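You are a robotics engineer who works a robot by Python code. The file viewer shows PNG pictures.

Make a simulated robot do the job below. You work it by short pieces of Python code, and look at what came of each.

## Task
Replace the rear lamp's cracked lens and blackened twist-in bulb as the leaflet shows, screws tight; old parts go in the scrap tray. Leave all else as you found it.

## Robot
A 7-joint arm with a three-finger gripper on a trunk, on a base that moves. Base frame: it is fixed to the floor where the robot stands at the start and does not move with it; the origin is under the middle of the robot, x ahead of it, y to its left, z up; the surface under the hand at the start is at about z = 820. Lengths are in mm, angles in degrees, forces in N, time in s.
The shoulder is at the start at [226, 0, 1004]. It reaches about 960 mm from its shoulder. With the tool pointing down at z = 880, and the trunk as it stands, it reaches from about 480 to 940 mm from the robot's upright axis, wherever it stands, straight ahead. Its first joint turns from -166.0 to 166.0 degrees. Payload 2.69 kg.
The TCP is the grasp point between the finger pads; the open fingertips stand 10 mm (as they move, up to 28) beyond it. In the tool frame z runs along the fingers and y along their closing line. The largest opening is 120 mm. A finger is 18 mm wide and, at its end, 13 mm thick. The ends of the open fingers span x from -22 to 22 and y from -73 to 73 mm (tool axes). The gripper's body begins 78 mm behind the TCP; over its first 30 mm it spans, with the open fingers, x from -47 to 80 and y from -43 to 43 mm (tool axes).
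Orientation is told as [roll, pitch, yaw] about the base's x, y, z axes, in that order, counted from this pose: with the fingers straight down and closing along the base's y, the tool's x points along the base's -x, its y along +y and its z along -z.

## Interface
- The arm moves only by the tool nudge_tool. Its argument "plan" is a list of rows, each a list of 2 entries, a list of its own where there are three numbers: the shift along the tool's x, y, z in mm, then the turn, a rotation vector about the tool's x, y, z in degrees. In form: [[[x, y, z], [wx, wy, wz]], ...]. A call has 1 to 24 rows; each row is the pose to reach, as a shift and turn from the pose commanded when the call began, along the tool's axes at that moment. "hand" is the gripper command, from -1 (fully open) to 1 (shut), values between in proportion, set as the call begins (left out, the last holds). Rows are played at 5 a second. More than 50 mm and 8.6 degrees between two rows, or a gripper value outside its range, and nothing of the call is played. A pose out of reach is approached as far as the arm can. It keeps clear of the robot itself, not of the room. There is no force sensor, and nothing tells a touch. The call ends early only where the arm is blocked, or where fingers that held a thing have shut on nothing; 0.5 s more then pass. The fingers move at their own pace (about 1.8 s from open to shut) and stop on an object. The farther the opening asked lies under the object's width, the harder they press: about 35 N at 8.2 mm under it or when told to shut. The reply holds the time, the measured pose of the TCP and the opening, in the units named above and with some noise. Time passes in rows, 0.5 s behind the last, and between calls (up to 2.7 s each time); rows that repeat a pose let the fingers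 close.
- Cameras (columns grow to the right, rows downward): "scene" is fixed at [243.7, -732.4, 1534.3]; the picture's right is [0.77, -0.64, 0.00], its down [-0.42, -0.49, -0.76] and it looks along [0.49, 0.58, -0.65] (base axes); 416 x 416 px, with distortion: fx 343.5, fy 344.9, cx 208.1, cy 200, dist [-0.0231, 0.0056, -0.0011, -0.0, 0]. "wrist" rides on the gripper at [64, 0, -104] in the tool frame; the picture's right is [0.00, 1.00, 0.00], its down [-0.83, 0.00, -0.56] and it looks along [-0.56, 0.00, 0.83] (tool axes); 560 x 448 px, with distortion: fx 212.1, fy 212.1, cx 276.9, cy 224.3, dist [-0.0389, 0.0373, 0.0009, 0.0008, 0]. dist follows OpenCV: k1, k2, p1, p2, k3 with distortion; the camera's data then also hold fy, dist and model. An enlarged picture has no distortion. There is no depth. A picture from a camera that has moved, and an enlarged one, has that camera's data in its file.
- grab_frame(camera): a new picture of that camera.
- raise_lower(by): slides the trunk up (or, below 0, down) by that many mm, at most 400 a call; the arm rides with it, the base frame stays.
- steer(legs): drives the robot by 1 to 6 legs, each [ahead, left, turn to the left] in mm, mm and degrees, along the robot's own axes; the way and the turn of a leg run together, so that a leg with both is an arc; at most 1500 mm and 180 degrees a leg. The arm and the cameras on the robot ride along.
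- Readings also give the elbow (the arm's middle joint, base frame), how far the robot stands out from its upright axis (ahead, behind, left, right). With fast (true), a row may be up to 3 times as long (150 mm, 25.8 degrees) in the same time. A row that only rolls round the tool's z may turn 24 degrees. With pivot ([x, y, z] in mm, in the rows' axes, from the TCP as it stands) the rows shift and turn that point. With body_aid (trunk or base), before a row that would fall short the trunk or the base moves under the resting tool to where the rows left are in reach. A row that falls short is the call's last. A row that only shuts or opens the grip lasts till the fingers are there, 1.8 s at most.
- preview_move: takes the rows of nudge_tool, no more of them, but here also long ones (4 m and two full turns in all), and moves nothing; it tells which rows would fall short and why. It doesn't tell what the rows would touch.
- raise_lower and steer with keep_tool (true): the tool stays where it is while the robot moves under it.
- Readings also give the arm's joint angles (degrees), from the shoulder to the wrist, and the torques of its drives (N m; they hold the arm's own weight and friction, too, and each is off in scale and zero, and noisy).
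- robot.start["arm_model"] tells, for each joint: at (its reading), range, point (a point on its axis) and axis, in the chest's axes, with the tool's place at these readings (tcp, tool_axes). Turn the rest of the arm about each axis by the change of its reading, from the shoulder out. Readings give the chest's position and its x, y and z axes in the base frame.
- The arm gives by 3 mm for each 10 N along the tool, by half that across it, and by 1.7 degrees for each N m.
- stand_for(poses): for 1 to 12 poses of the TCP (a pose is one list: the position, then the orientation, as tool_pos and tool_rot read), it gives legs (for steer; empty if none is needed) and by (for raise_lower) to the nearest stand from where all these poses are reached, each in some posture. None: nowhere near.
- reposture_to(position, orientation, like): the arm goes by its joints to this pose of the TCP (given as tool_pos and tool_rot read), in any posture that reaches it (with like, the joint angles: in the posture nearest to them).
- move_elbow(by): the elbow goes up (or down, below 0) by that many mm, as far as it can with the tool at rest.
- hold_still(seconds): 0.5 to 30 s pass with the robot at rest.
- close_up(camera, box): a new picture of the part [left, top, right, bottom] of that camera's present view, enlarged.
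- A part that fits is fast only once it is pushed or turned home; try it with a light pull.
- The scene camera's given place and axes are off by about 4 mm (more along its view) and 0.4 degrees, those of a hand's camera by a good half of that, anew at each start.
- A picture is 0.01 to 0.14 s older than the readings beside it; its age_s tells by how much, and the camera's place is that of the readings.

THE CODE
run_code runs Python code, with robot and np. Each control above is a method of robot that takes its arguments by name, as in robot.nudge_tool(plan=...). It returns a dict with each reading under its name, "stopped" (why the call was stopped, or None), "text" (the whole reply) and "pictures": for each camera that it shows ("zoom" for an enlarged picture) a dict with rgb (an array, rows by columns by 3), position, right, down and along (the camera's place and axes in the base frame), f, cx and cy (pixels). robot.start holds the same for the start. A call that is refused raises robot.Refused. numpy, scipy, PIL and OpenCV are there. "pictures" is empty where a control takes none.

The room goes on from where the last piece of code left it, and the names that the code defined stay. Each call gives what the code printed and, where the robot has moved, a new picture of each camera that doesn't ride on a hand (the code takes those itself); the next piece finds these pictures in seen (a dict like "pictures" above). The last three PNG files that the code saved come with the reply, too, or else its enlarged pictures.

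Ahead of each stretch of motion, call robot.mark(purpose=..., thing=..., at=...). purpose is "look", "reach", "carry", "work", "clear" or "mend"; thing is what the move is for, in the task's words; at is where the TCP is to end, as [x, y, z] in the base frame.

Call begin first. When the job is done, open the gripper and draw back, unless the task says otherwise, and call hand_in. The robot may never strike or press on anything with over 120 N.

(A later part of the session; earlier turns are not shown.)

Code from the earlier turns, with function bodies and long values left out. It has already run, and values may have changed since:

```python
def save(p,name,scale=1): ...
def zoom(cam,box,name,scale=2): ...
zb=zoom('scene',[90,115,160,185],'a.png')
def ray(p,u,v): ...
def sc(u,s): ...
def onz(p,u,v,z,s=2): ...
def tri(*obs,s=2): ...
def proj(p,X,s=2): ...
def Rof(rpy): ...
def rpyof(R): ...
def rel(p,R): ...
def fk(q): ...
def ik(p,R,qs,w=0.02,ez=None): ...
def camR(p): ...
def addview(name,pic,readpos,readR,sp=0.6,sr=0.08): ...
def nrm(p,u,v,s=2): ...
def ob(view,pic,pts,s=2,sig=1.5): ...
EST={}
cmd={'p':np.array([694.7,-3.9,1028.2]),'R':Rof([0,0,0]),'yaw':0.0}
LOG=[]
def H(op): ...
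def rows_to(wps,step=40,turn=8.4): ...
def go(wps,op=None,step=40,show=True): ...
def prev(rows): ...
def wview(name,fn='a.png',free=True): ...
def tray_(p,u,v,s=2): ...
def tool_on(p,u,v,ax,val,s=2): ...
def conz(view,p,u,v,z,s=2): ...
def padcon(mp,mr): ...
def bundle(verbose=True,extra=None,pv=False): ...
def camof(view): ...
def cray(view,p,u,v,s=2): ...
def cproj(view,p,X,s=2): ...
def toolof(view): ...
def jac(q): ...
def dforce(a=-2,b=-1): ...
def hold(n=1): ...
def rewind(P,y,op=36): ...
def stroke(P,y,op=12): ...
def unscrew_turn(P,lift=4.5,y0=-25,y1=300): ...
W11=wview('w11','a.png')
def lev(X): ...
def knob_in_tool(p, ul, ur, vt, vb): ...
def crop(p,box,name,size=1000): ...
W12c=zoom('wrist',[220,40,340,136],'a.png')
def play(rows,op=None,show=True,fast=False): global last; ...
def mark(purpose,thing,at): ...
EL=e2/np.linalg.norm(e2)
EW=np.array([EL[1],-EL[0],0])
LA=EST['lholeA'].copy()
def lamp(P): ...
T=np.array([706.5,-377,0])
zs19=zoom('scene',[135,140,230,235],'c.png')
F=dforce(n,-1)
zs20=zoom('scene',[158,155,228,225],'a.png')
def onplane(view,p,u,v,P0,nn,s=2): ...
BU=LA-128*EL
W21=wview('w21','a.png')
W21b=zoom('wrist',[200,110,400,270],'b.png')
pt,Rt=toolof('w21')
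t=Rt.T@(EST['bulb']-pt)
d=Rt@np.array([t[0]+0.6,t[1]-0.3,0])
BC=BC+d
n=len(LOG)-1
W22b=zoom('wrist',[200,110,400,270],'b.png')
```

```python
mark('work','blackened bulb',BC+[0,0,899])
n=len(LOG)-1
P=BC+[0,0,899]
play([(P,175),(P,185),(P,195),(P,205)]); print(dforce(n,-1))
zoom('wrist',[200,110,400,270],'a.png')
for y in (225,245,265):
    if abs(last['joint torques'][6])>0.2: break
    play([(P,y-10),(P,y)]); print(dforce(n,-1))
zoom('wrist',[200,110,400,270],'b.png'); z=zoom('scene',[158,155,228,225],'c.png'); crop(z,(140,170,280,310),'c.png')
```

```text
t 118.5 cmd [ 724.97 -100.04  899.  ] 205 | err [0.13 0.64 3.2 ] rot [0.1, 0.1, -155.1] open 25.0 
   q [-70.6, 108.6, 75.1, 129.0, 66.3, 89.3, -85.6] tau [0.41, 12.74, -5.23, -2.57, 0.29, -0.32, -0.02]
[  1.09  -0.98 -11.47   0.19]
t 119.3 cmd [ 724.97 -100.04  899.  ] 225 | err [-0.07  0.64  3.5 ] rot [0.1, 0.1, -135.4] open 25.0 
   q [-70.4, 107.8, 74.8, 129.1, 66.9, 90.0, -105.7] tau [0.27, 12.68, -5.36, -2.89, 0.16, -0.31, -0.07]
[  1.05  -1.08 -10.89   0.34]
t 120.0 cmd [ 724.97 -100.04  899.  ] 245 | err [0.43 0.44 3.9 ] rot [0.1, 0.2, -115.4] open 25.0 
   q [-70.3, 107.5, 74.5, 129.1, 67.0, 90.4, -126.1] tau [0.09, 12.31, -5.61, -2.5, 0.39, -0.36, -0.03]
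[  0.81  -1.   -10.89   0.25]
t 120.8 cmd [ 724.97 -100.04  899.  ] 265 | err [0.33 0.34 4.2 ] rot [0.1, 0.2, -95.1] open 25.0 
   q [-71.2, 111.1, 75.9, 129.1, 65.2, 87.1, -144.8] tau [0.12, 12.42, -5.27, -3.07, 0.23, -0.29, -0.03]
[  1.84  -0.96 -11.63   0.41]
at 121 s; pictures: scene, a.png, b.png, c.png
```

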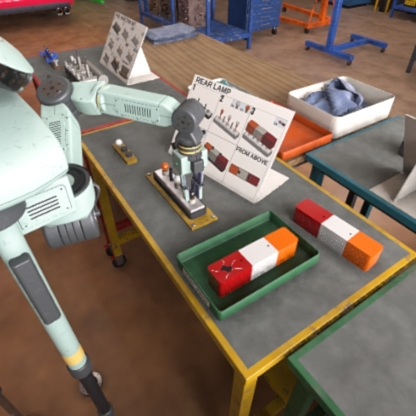

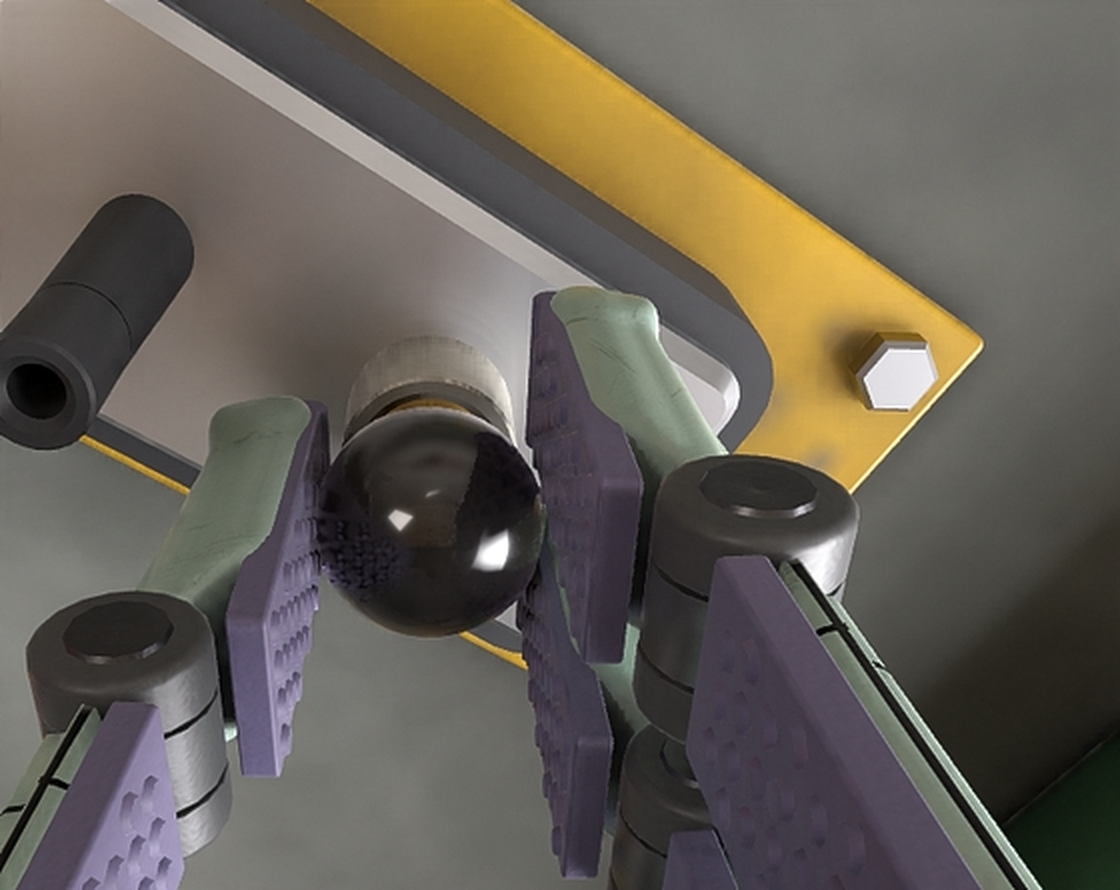

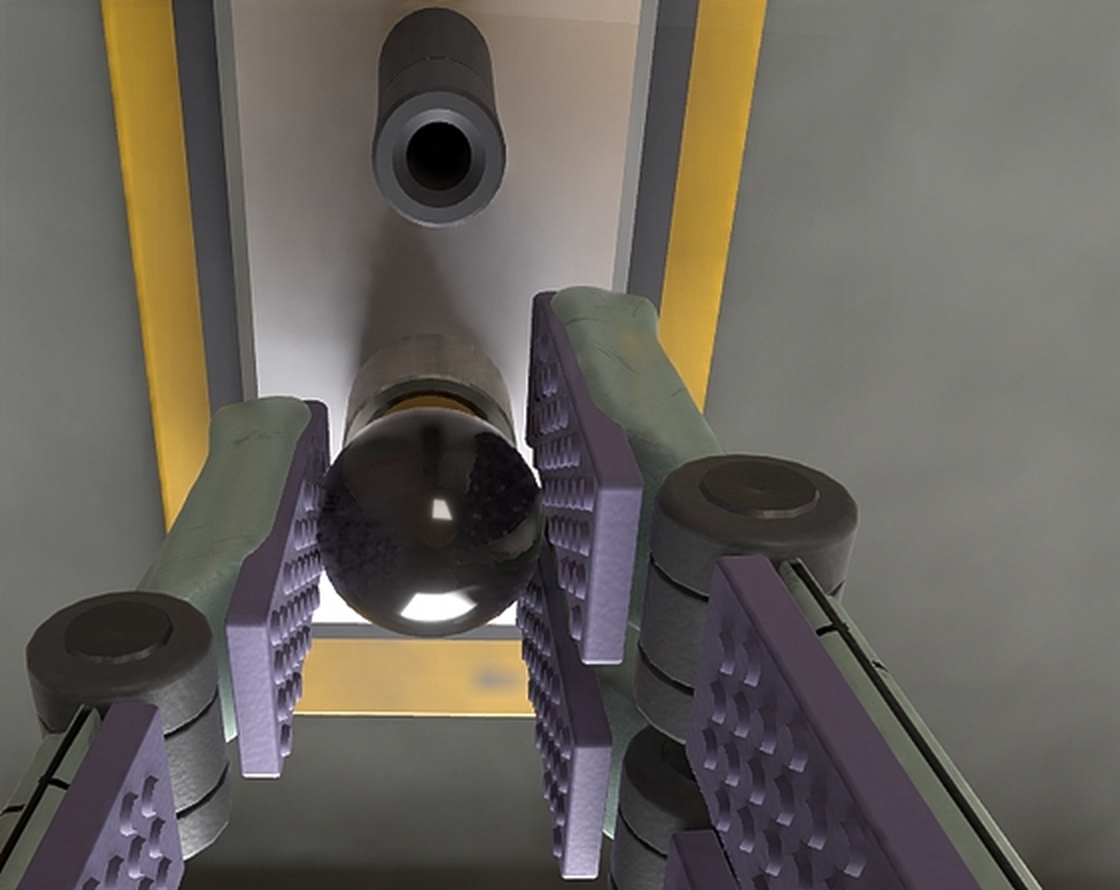

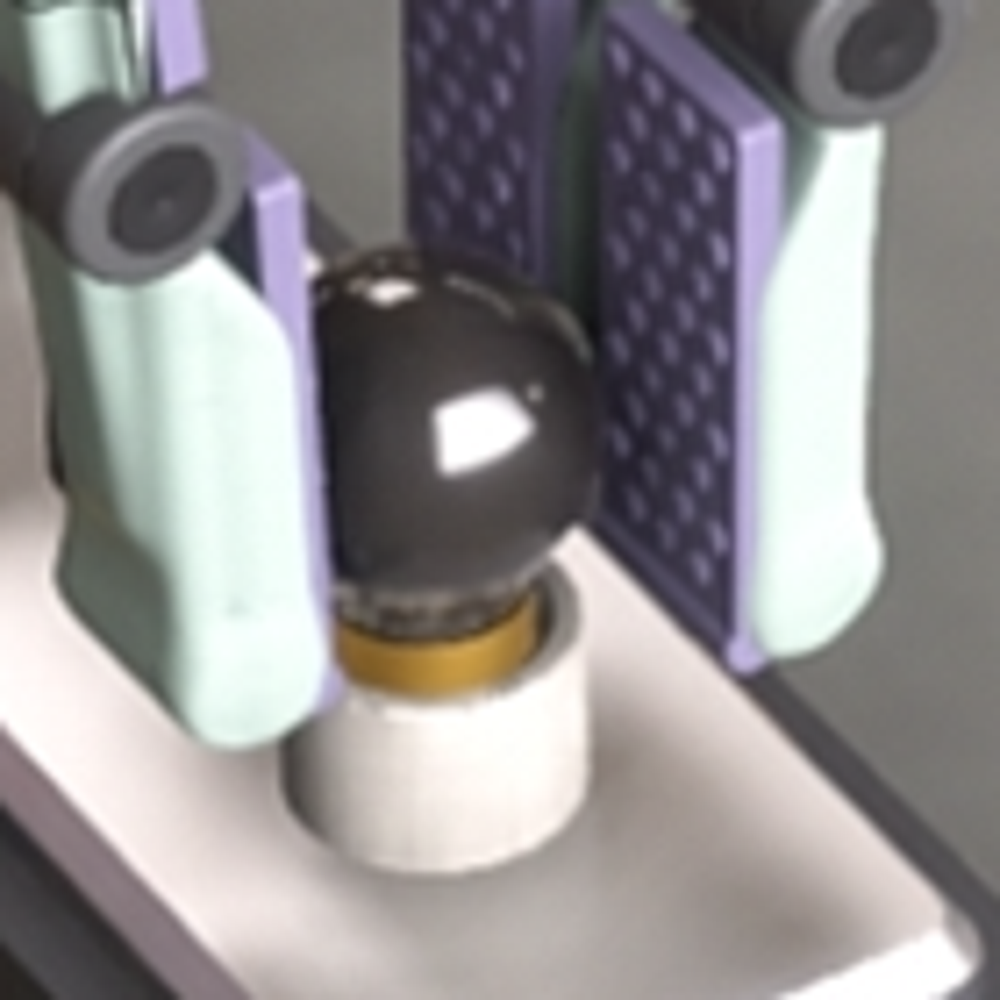

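```python
REFB=zoom('wrist',[200,110,400,270],'a.png')
play([(BC+[0,0,903],273),(BC+[0,0,907.5],281)]); print(dforce(n,-1))
zoom('wrist',[200,110,400,270],'b.png'); z=zoom('scene',[158,155,228,225],'c.png'); crop(z,(140,170,280,310),'c.png')
```

```text
t 122.0 cmd [ 724.97 -100.04  907.5 ] 281 | err [0.93 0.24 0.2 ] rot [-0.1, -0.3, -79.1] open 25.0 
   q [-71.5, 111.8, 75.6, 128.6, 64.1, 86.9, -160.2] tau [0.62, 12.61, -7.48, -3.77, 0.18, -0.05, -0.04]
[ 1.45 -1.88 -5.35  0.32]
at 122 s; pictures: scene, a.png, b.png, c.png
```

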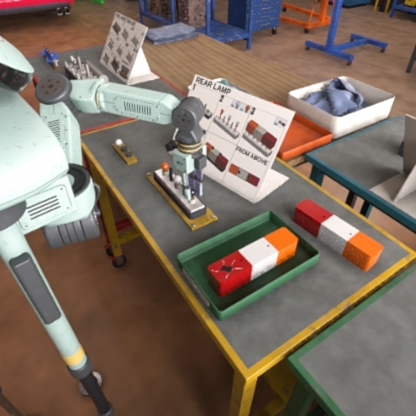

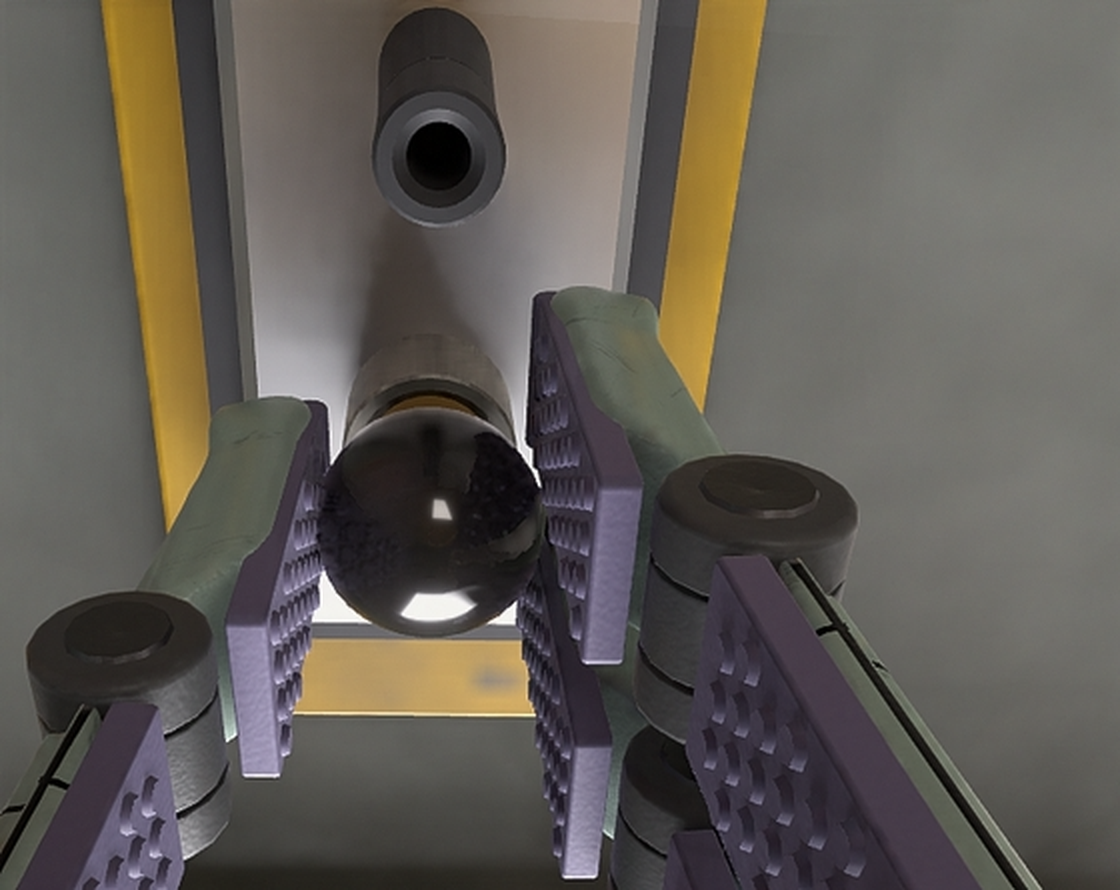

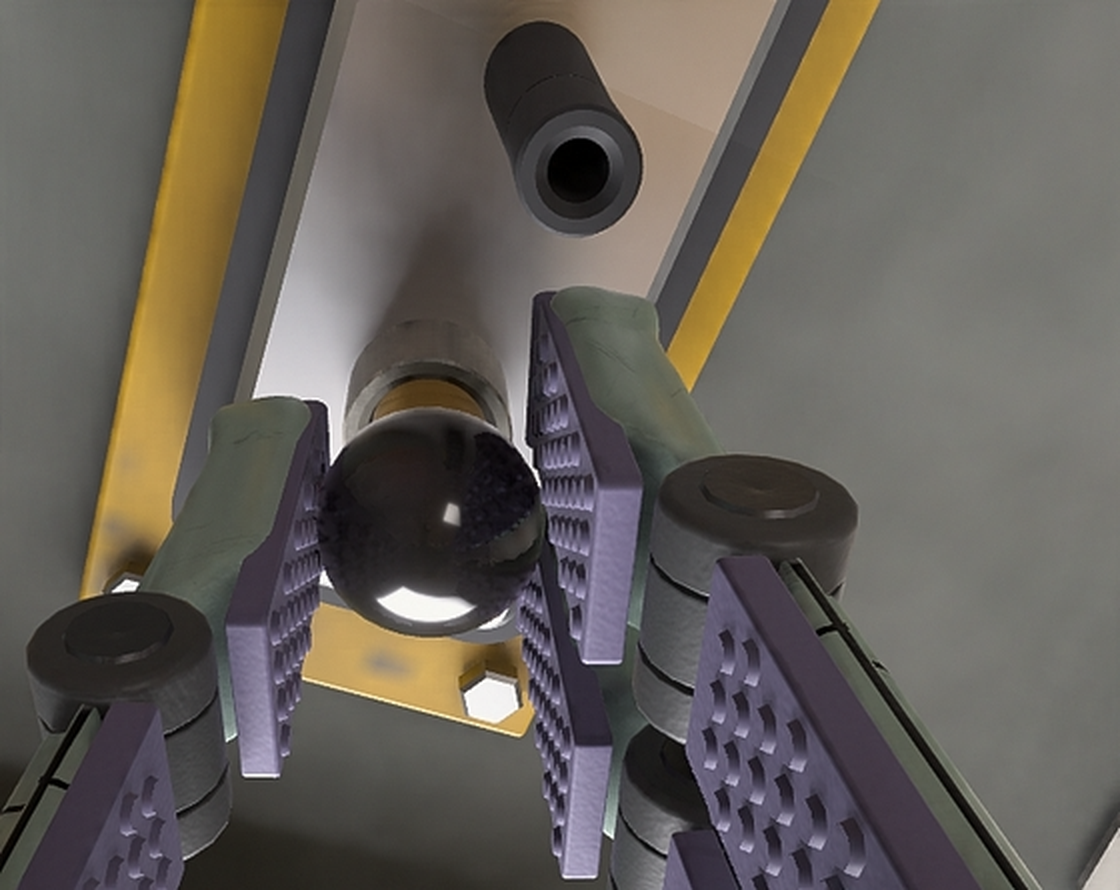

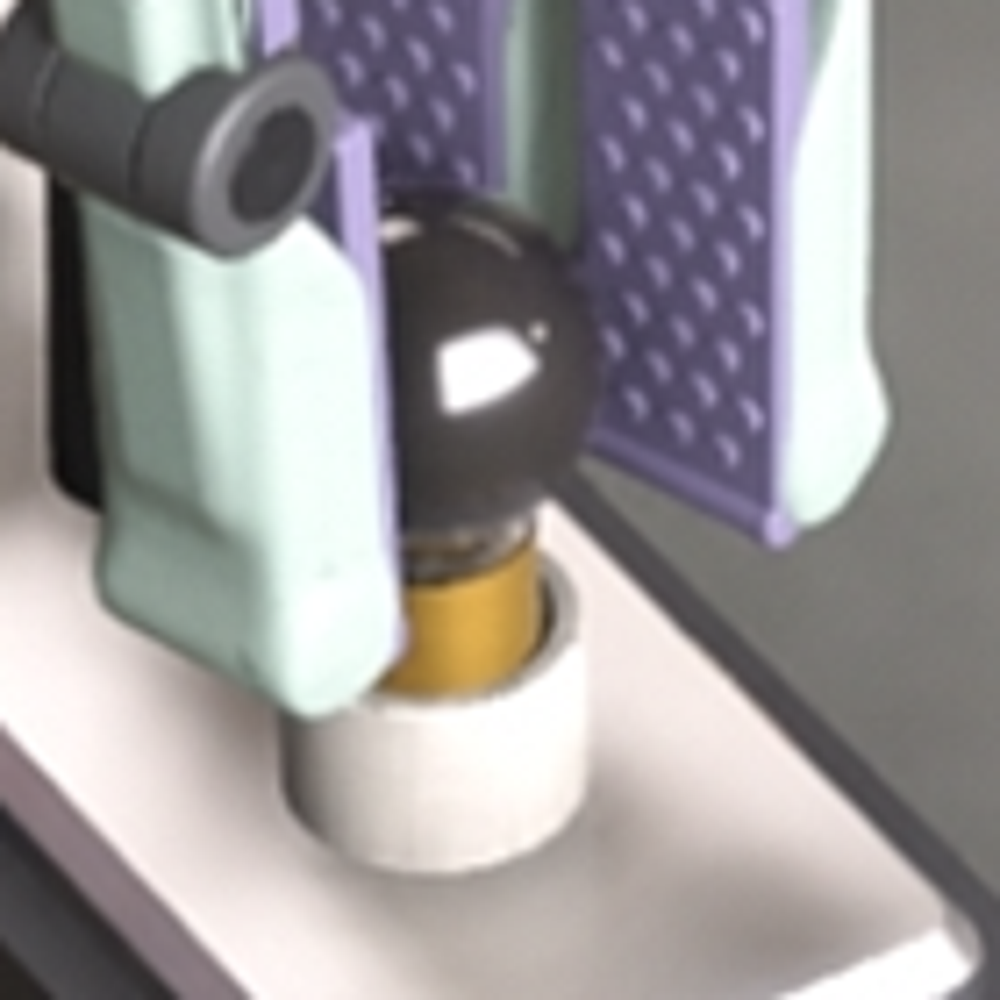

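```python
mark('carry','blackened bulb',[700,-298,872])
go([(BC+[0,0,918],281,11),(BC+[0,0,945],268,15)])
W23=wview('w23',None); W23b=zoom('wrist',[220,130,340,226],'b.png'); zs23=zoom('scene',[158,155,228,225],'a.png'); crop(zs23,(140,130,310,300),'c.png')
```

```text
t 123.1 cmd [ 724.97 -100.04  945.  ] 268.0 | err [-0.67  1.74  0.6 ] rot [-0.1, -0.2, -92.0] open 25.0 
   q [-71.3, 111.7, 70.0, 125.8, 60.8, 92.3, -146.9] tau [0.45, 13.48, -7.25, -4.31, 0.17, 0.12, 0.03]
at 123 s; pictures: scene, b.png, a.png, c.png
```

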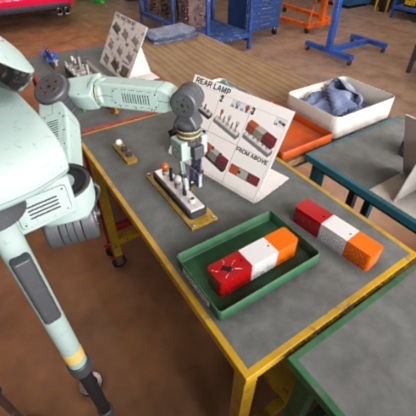

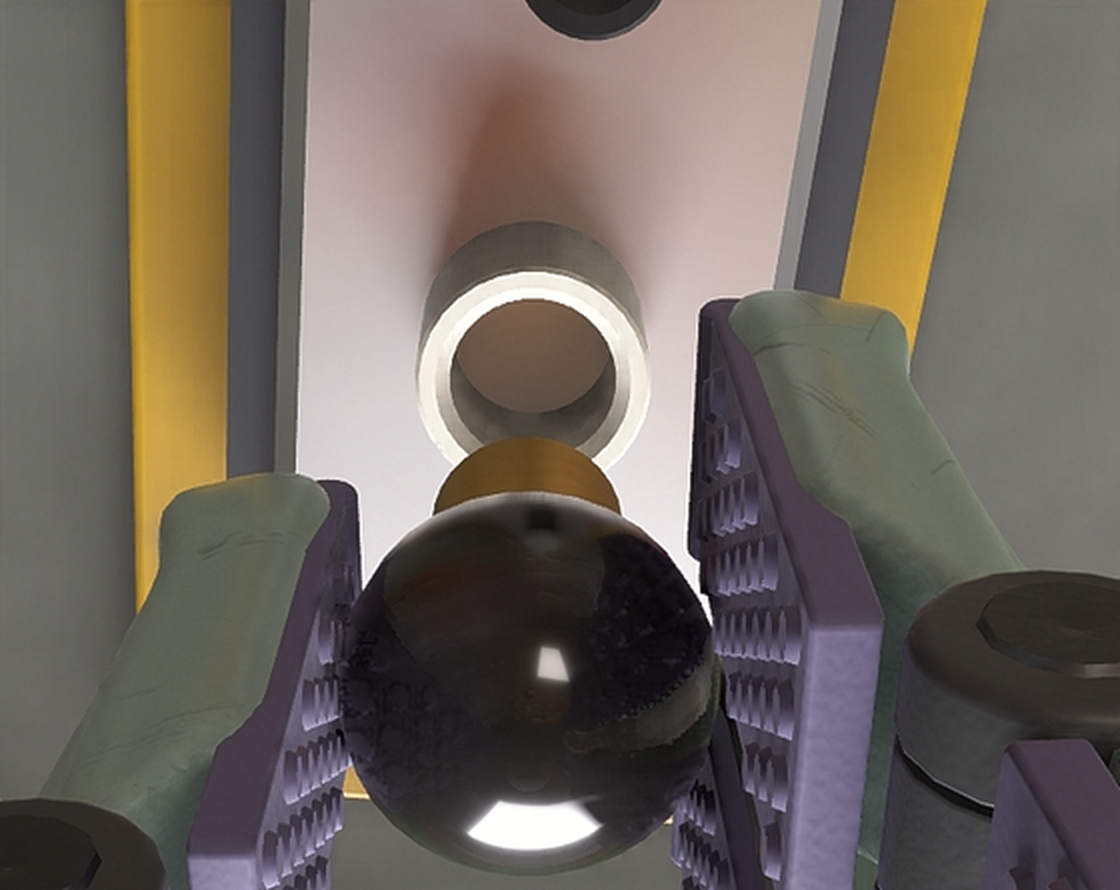

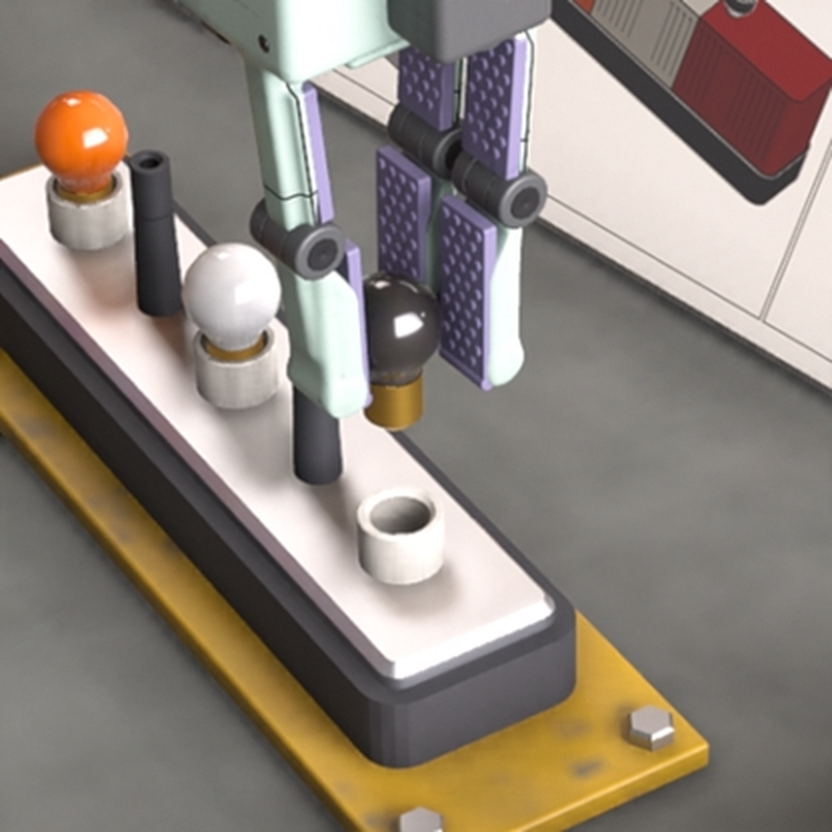

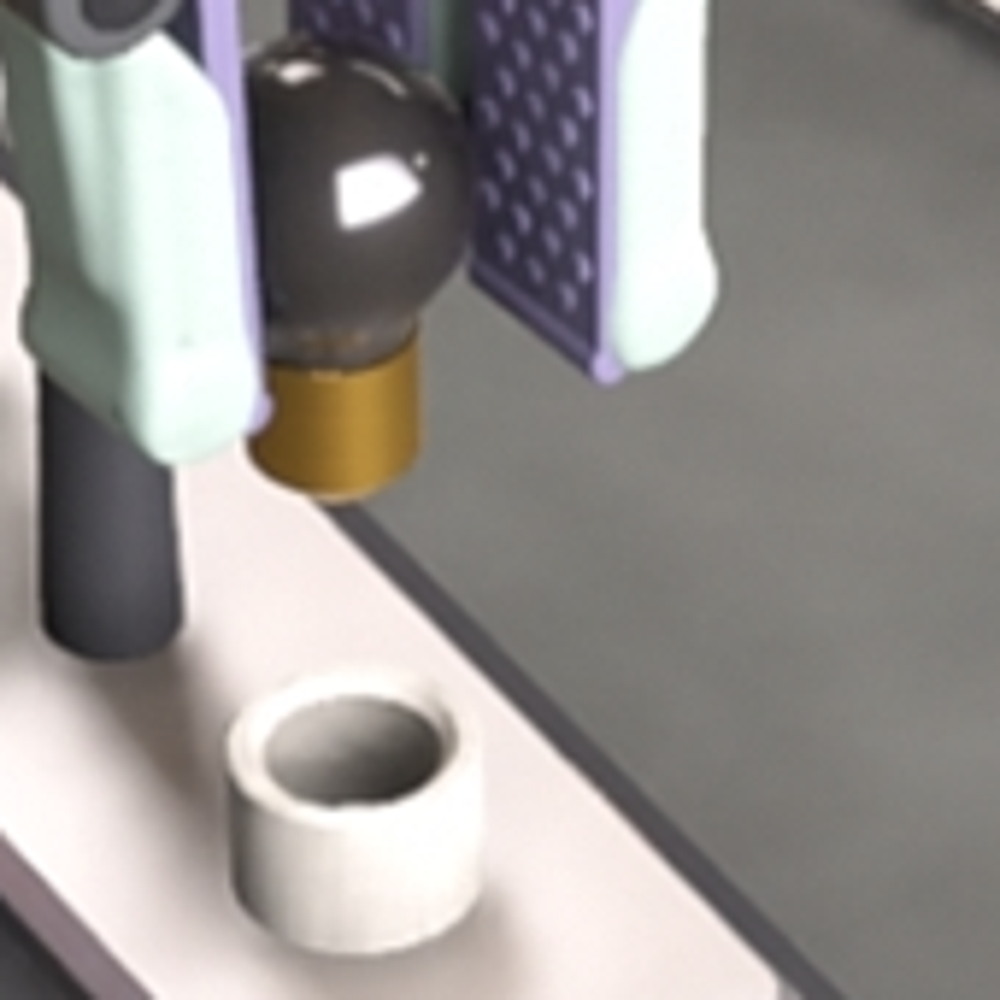

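```python
ob('w23',W23b,{'sock':(533,381)},sig=3); ob('s',zs23,{'sock':(400.5,514)},sig=2)
TB=np.array([715,-304,0])
go([([718,-270,940],248),(TB+[0,0,912],245,25),(TB+[0,0,875],245,14)]); n=len(LOG)-1
go([(TB+[0,0,868],245)],step=3.5); print(dforce(n,-1))
zoom('wrist',[100,50,460,338],'a.png'); zoom('scene',[200,190,290,280],'b.png')
# the spare bulb, from the pictures taken earlier
def ctri(*obs):
    A=np.zeros((3,3));b=np.zeros(3);rs=[]
    for v,p,u,vv in obs:
        o,d=cray(v,p,u,vv); M=np.eye(3)-np.outer(d,d); A+=M;b+=M@o; rs.append((o,M))
    X=np.linalg.solve(A,b); return X,[round(float(np.linalg.norm(M@(X-o))),1) for o,M in rs]
print(ctri(('s',zb,343,329),('w11',W11,556.5,216)))
print(ctri(('s',zb,343,329),('w12',W12c,521,662)))
e=EST['hole2']-EST['hole1']; print(EST['hole2']+e/np.linalg.norm(e)*50, np.linalg.norm(e))
```

```text
t 125.4 cmd [ 715. -304.  875.] 245.0 | err [0.6 0.5 0.9] rot [-0.1, 0.1, -114.9] open 25.0 
   q [-34.6, 109.8, 82.9, 123.0, 69.6, 85.1, -153.8] tau [-0.16, 14.61, -8.78, -3.06, 0.16, -0.05, -0.03]
t 126.3 cmd [ 715. -304.  868.] 245.0 | err [ 0.2 -0.3  2.2] rot [-0.1, 0.1, -115.0] open 25.0 
   q [-34.5, 109.5, 83.8, 123.4, 70.3, 84.5, -154.0] tau [0.55, 14.13, -8.11, -2.75, 0.19, -0.03, -0.04]
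[-0.04 -1.06 -2.65 -0.12]
(array([733.74, 362.2 , 850.88]), [0.2, 0.2])
(array([734.22, 363.08, 850.32]), [0.1, 0.1])
[733.68 362.17 836.31] 44.89960684144002
at 126 s; pictures: scene, a.png, b.png
```

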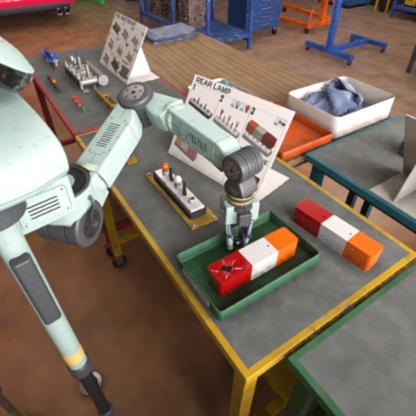

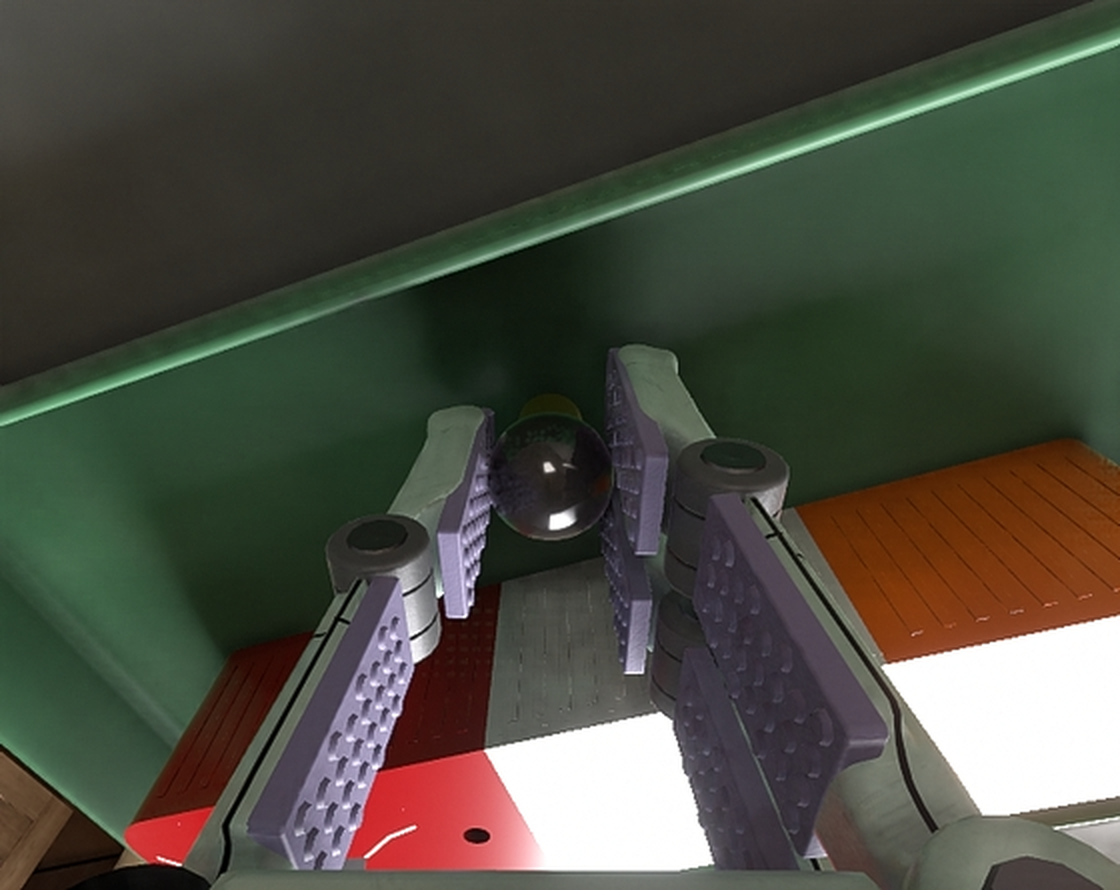

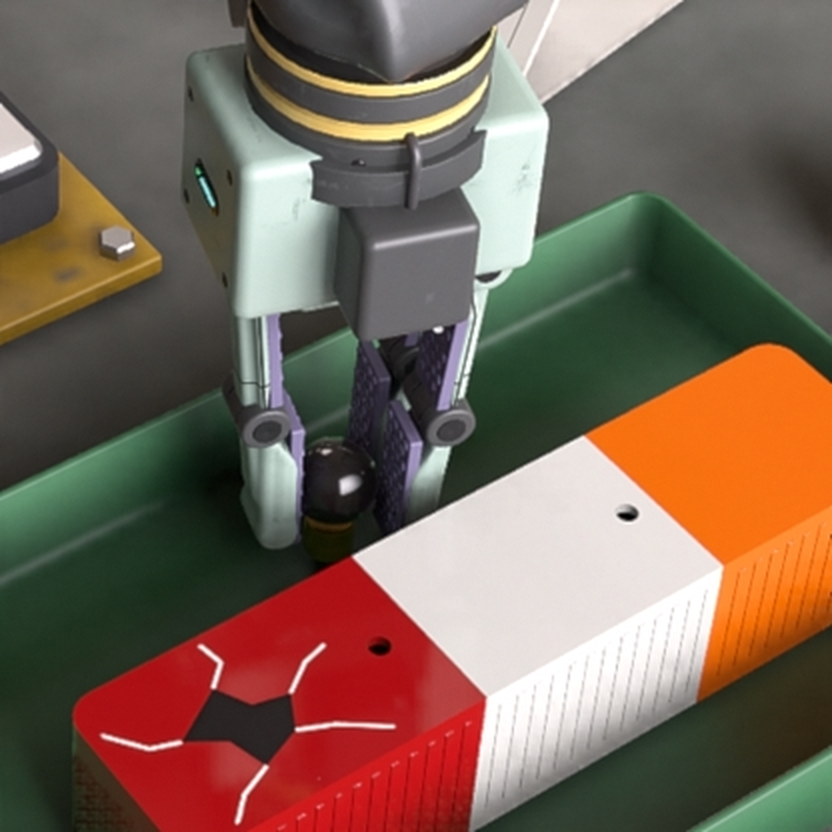

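```python
mark('clear','blackened bulb',TB+[0,0,915])
play(hold()+rows_to([(TB+[0,0,895],245,14),(TB+[0,6,920],245,26)]),op=39)
zoom('scene',[200,190,290,280],'a.png')
NB=np.array([733.5,363.6,0])
mark('reach','new bulb',NB+[0,0,863.5])
rows=rows_to([([718,-250,953],247),([722,-130,962],251),([729,130,962],259),([732.5,310,925],263),(NB+[0,-6,905],263,28),(NB+[0,0,893],263)],step=46); prev(rows); play(rows)
W24=wview('w24',None); W24b=zoom('wrist',[200,110,400,270],'b.png'); zoom('scene',[88,105,158,175],'c.png');
```

```text
t 128.0 cmd [ 715. -298.  920.] 245.0 | err [-0.1  1.  -0.3] rot [0.0, 0.1, -114.9] open 39.1 
   q [-36.7, 112.7, 77.3, 121.0, 64.2, 88.6, -151.6] tau [-0.42, 14.15, -8.1, -4.08, 0.0, 0.13, 0.04]
preview: every row is in reach
t 132.1 cmd [733.5 363.6 893. ] 263.0 | err [ 0.4 -0.4 -0.1] rot [-0.2, -0.1, -96.9] open 39.1 
   q [-92.3, 100.1, 83.5, 77.6, 81.5, 98.5, -69.5] tau [-0.33, 22.8, -9.04, -1.12, 0.19, -0.1, 0.01]
at 132 s; pictures: scene, a.png, b.png, c.png
```

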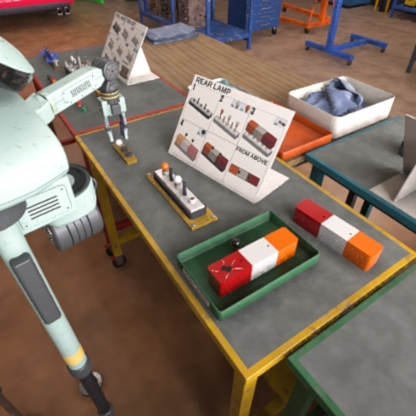

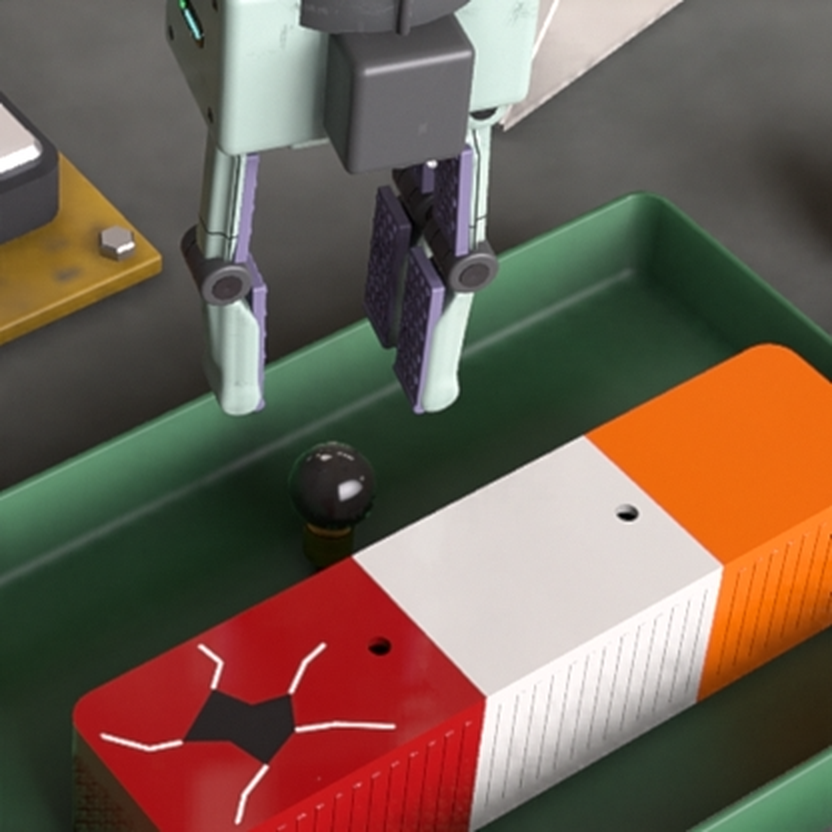

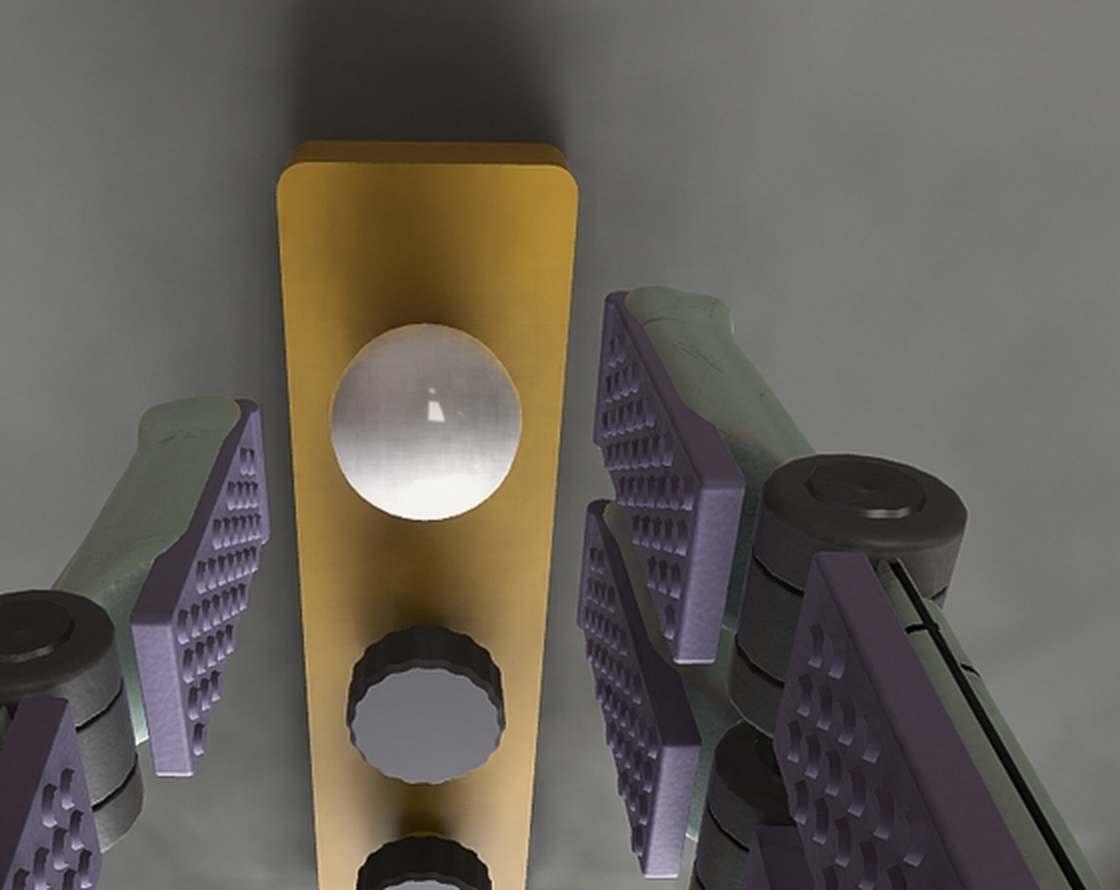

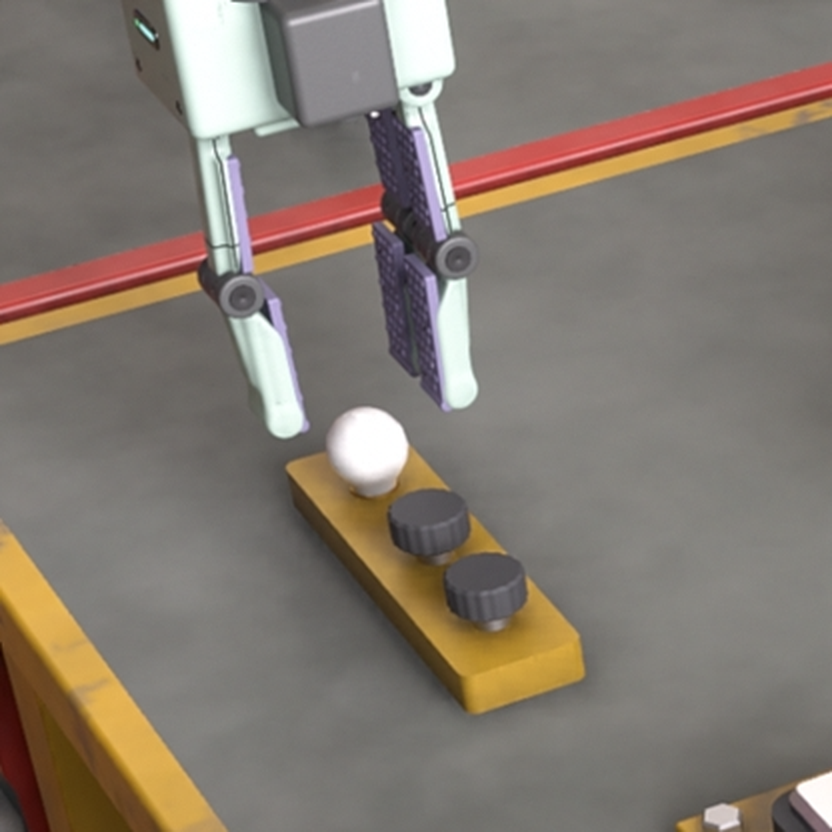

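```python
t=tool_on(W24b,426,422,2,42.2); print(t,'held old bulb',tool_on(W22b,431,524,2,12.4))
d=cmd['R']@np.array([t[0]+1.2,t[1]-0.4,0]); print(d); assert np.linalg.norm(d)<2
NB=NB+d
go([(NB+[0,0,863.8],263)],step=10); n=len(LOG)-1
play(hold(),op=18); zoom('wrist',[200,110,400,270],'a.png')
mark('carry','new bulb',BC+[0,0,903])
go([(NB+[0,0,869],263)],step=3); F=dforce(n,-1); print(F); assert F[2]<6
go([(NB+[0,0,888],263,10),(NB+[0,-6,915],263,28),([732,300,960],264),([729,130,978],266),([726,-70,975],268),(BC+[0,4,960],268,28),(BC+[0,0,945],268,15)],step=44)
W25=wview('w25',None); W25b=zoom('wrist',[220,130,340,226],'b.png'); zs25=zoom('scene',[158,155,228,225],'c.png'); crop(zs25,(140,130,310,300),'c.png')
```

```text
[-1.12 -0.03 42.2 ] held old bulb [-0.5   0.64 12.4 ]
[-0.41  0.13  0.  ]
t 133.0 cmd [733.09 363.73 863.8 ] 263.0 | err [-0.49 -0.13 -1.4 ] rot [-0.2, 0.0, -96.9] open 39.1 
   q [-93.0, 97.9, 85.3, 79.2, 83.2, 96.1, -70.1] tau [0.56, 22.85, -9.5, -1.07, 0.01, -0.01, -0.02]
t 134.2 cmd [733.09 363.73 863.8 ] 263.0 | err [-0.49 -0.23 -1.2 ] rot [-0.2, 0.0, -96.9] open 24.7 
   q [-93.0, 97.9, 85.3, 79.3, 83.2, 96.1, -70.1] tau [0.5, 22.24, -9.33, -1.38, 0.08, 0.02, 0.0]
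t 134.9 cmd [733.09 363.73 869.  ] 263.0 | err [ 0.21  1.17 -0.3 ] rot [-0.2, 0.0, -96.9] open 24.7 
   q [-92.9, 98.4, 85.0, 79.0, 82.8, 96.5, -70.0] tau [0.69, 22.58, -9.27, -1.36, 0.06, 0.07, 0.02]
[ 0.36  0.42 -0.7   0.02]
t 139.0 cmd [ 724.97 -100.04  945.  ] 268.0 | err [-0.67  0.24  0.8 ] rot [0.0, 0.1, -92.2] open 24.7 
   q [-70.9, 111.4, 69.8, 125.7, 61.1, 92.7, -147.2] tau [-0.21, 12.86, -7.79, -3.91, 0.17, -0.04, 0.05]
at 139 s; pictures: scene, a.png, b.png, c.png
```

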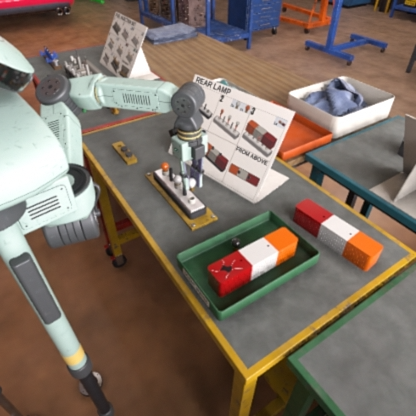

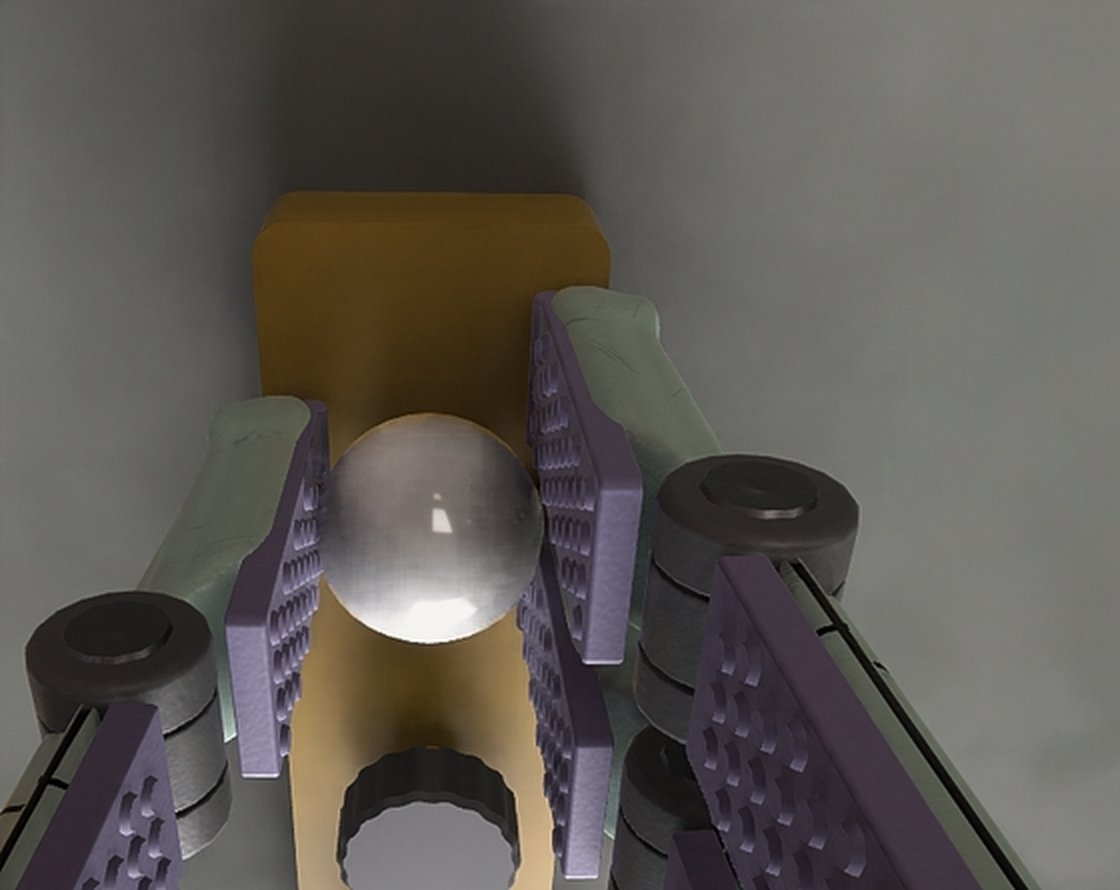

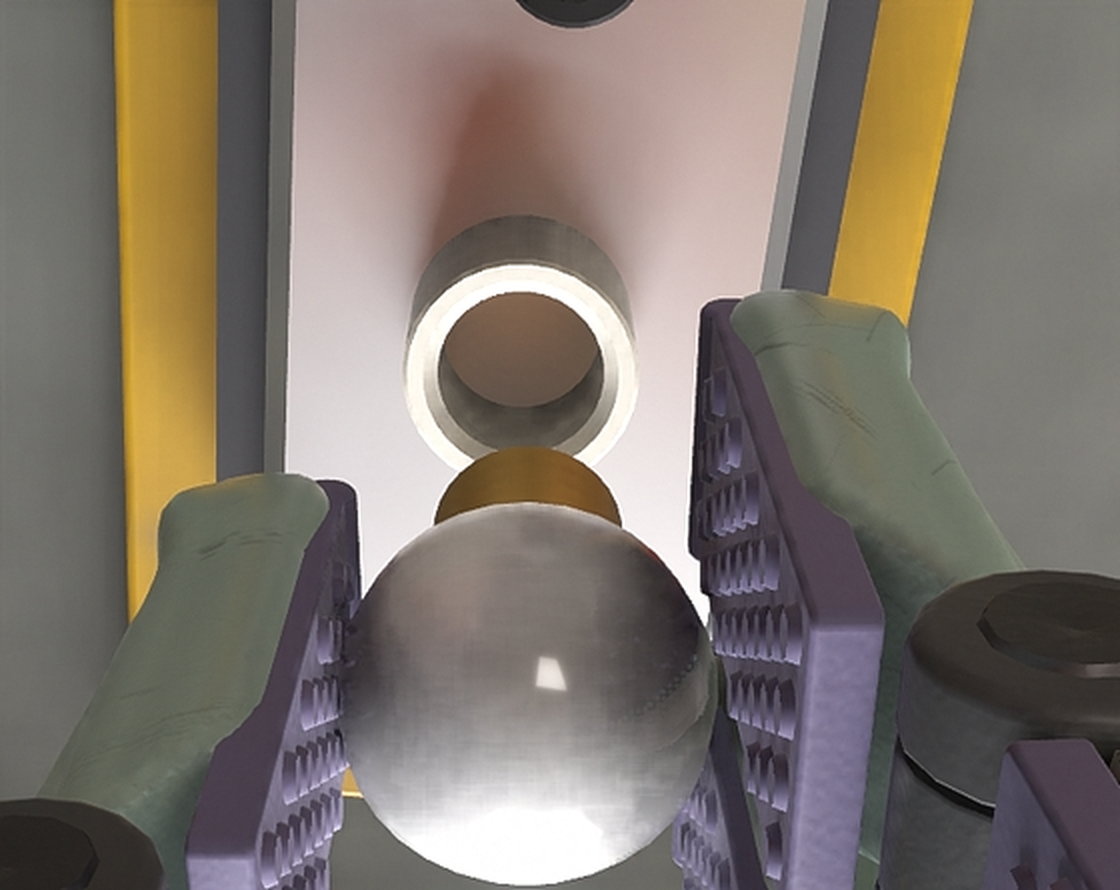

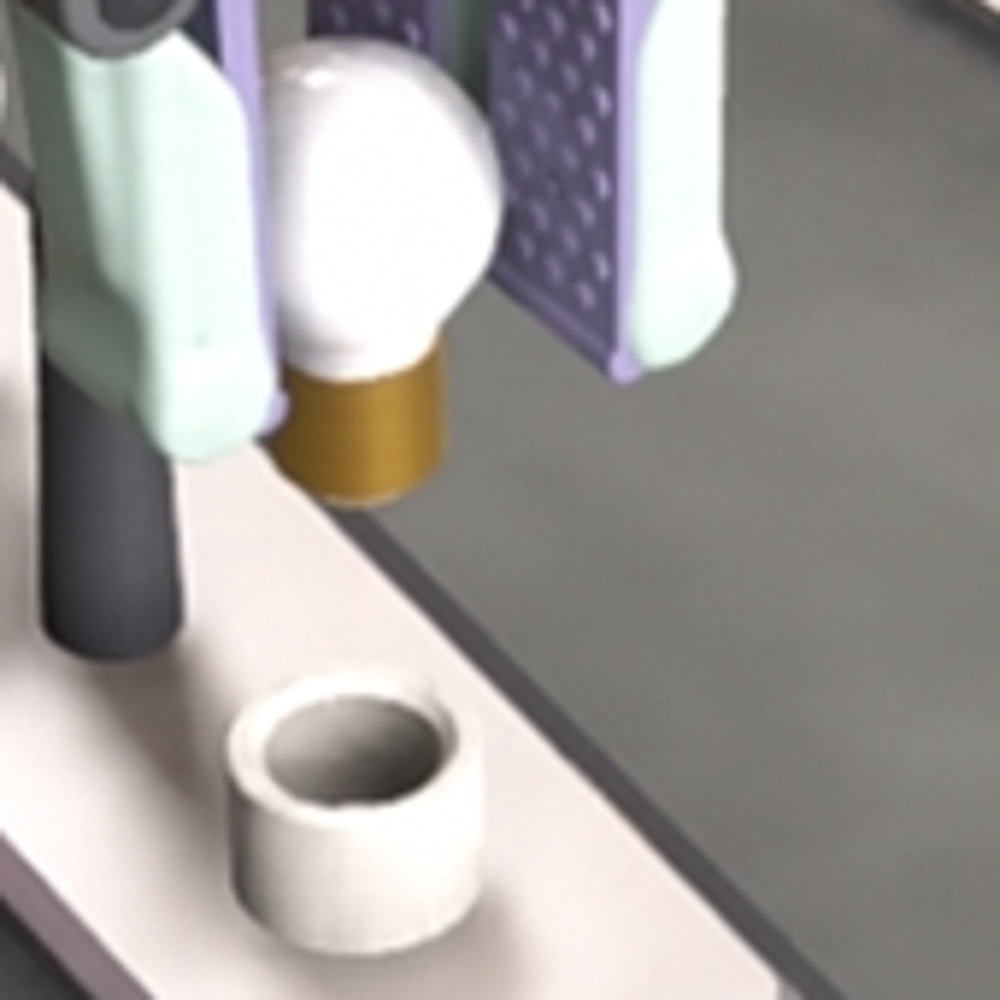

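```python
s_new=tool_on(W25b,521,374,2,74.0); s_old=tool_on(W23b,533,381,2,74.0)
c_new=tool_on(W25b,528,446,2,41.5)-[7.5,0,0]; c_old=tool_on(W23b,527,436,2,41.8)-[7.5,0,0]
print(s_new,s_old,c_new,c_old,tool_on(W25b,529,694,2,12))
d=cmd['R']@np.r_[(s_new-c_new)[:2],0]; print(d); assert np.linalg.norm(d)<2.5
BD=BC+d
n=len(LOG)-1
go([(BD+[0,0,917],270,14),(BD+[0,0,907],270,5)]); print(dforce(n,-1))
zoom('wrist',[200,110,400,270],'b.png'); z=zoom('scene',[158,155,228,225],'c.png'); crop(z,(140,170,280,310),'c.png')
```

```text
[-0.63 -0.16 74.  ] [-1.3   0.97 74.  ] [-2.41  0.49 41.5 ] [-1.71  0.41 41.8 ] [-0.86  0.6  12.  ]
[-0.59  1.8   0.  ]
t 140.5 cmd [724.38 -98.24 907.  ] 270.0 | err [ 0.12  0.24 -1.  ] rot [-0.1, 0.0, -90.0] open 24.7 
   q [-71.1, 109.9, 74.9, 128.8, 65.3, 88.7, -150.1] tau [0.69, 12.64, -7.35, -4.15, 0.21, 0.1, 0.03]
[ 1.35 -1.03 -1.89 -0.09]
at 140 s; pictures: scene, b.png, c.png
```

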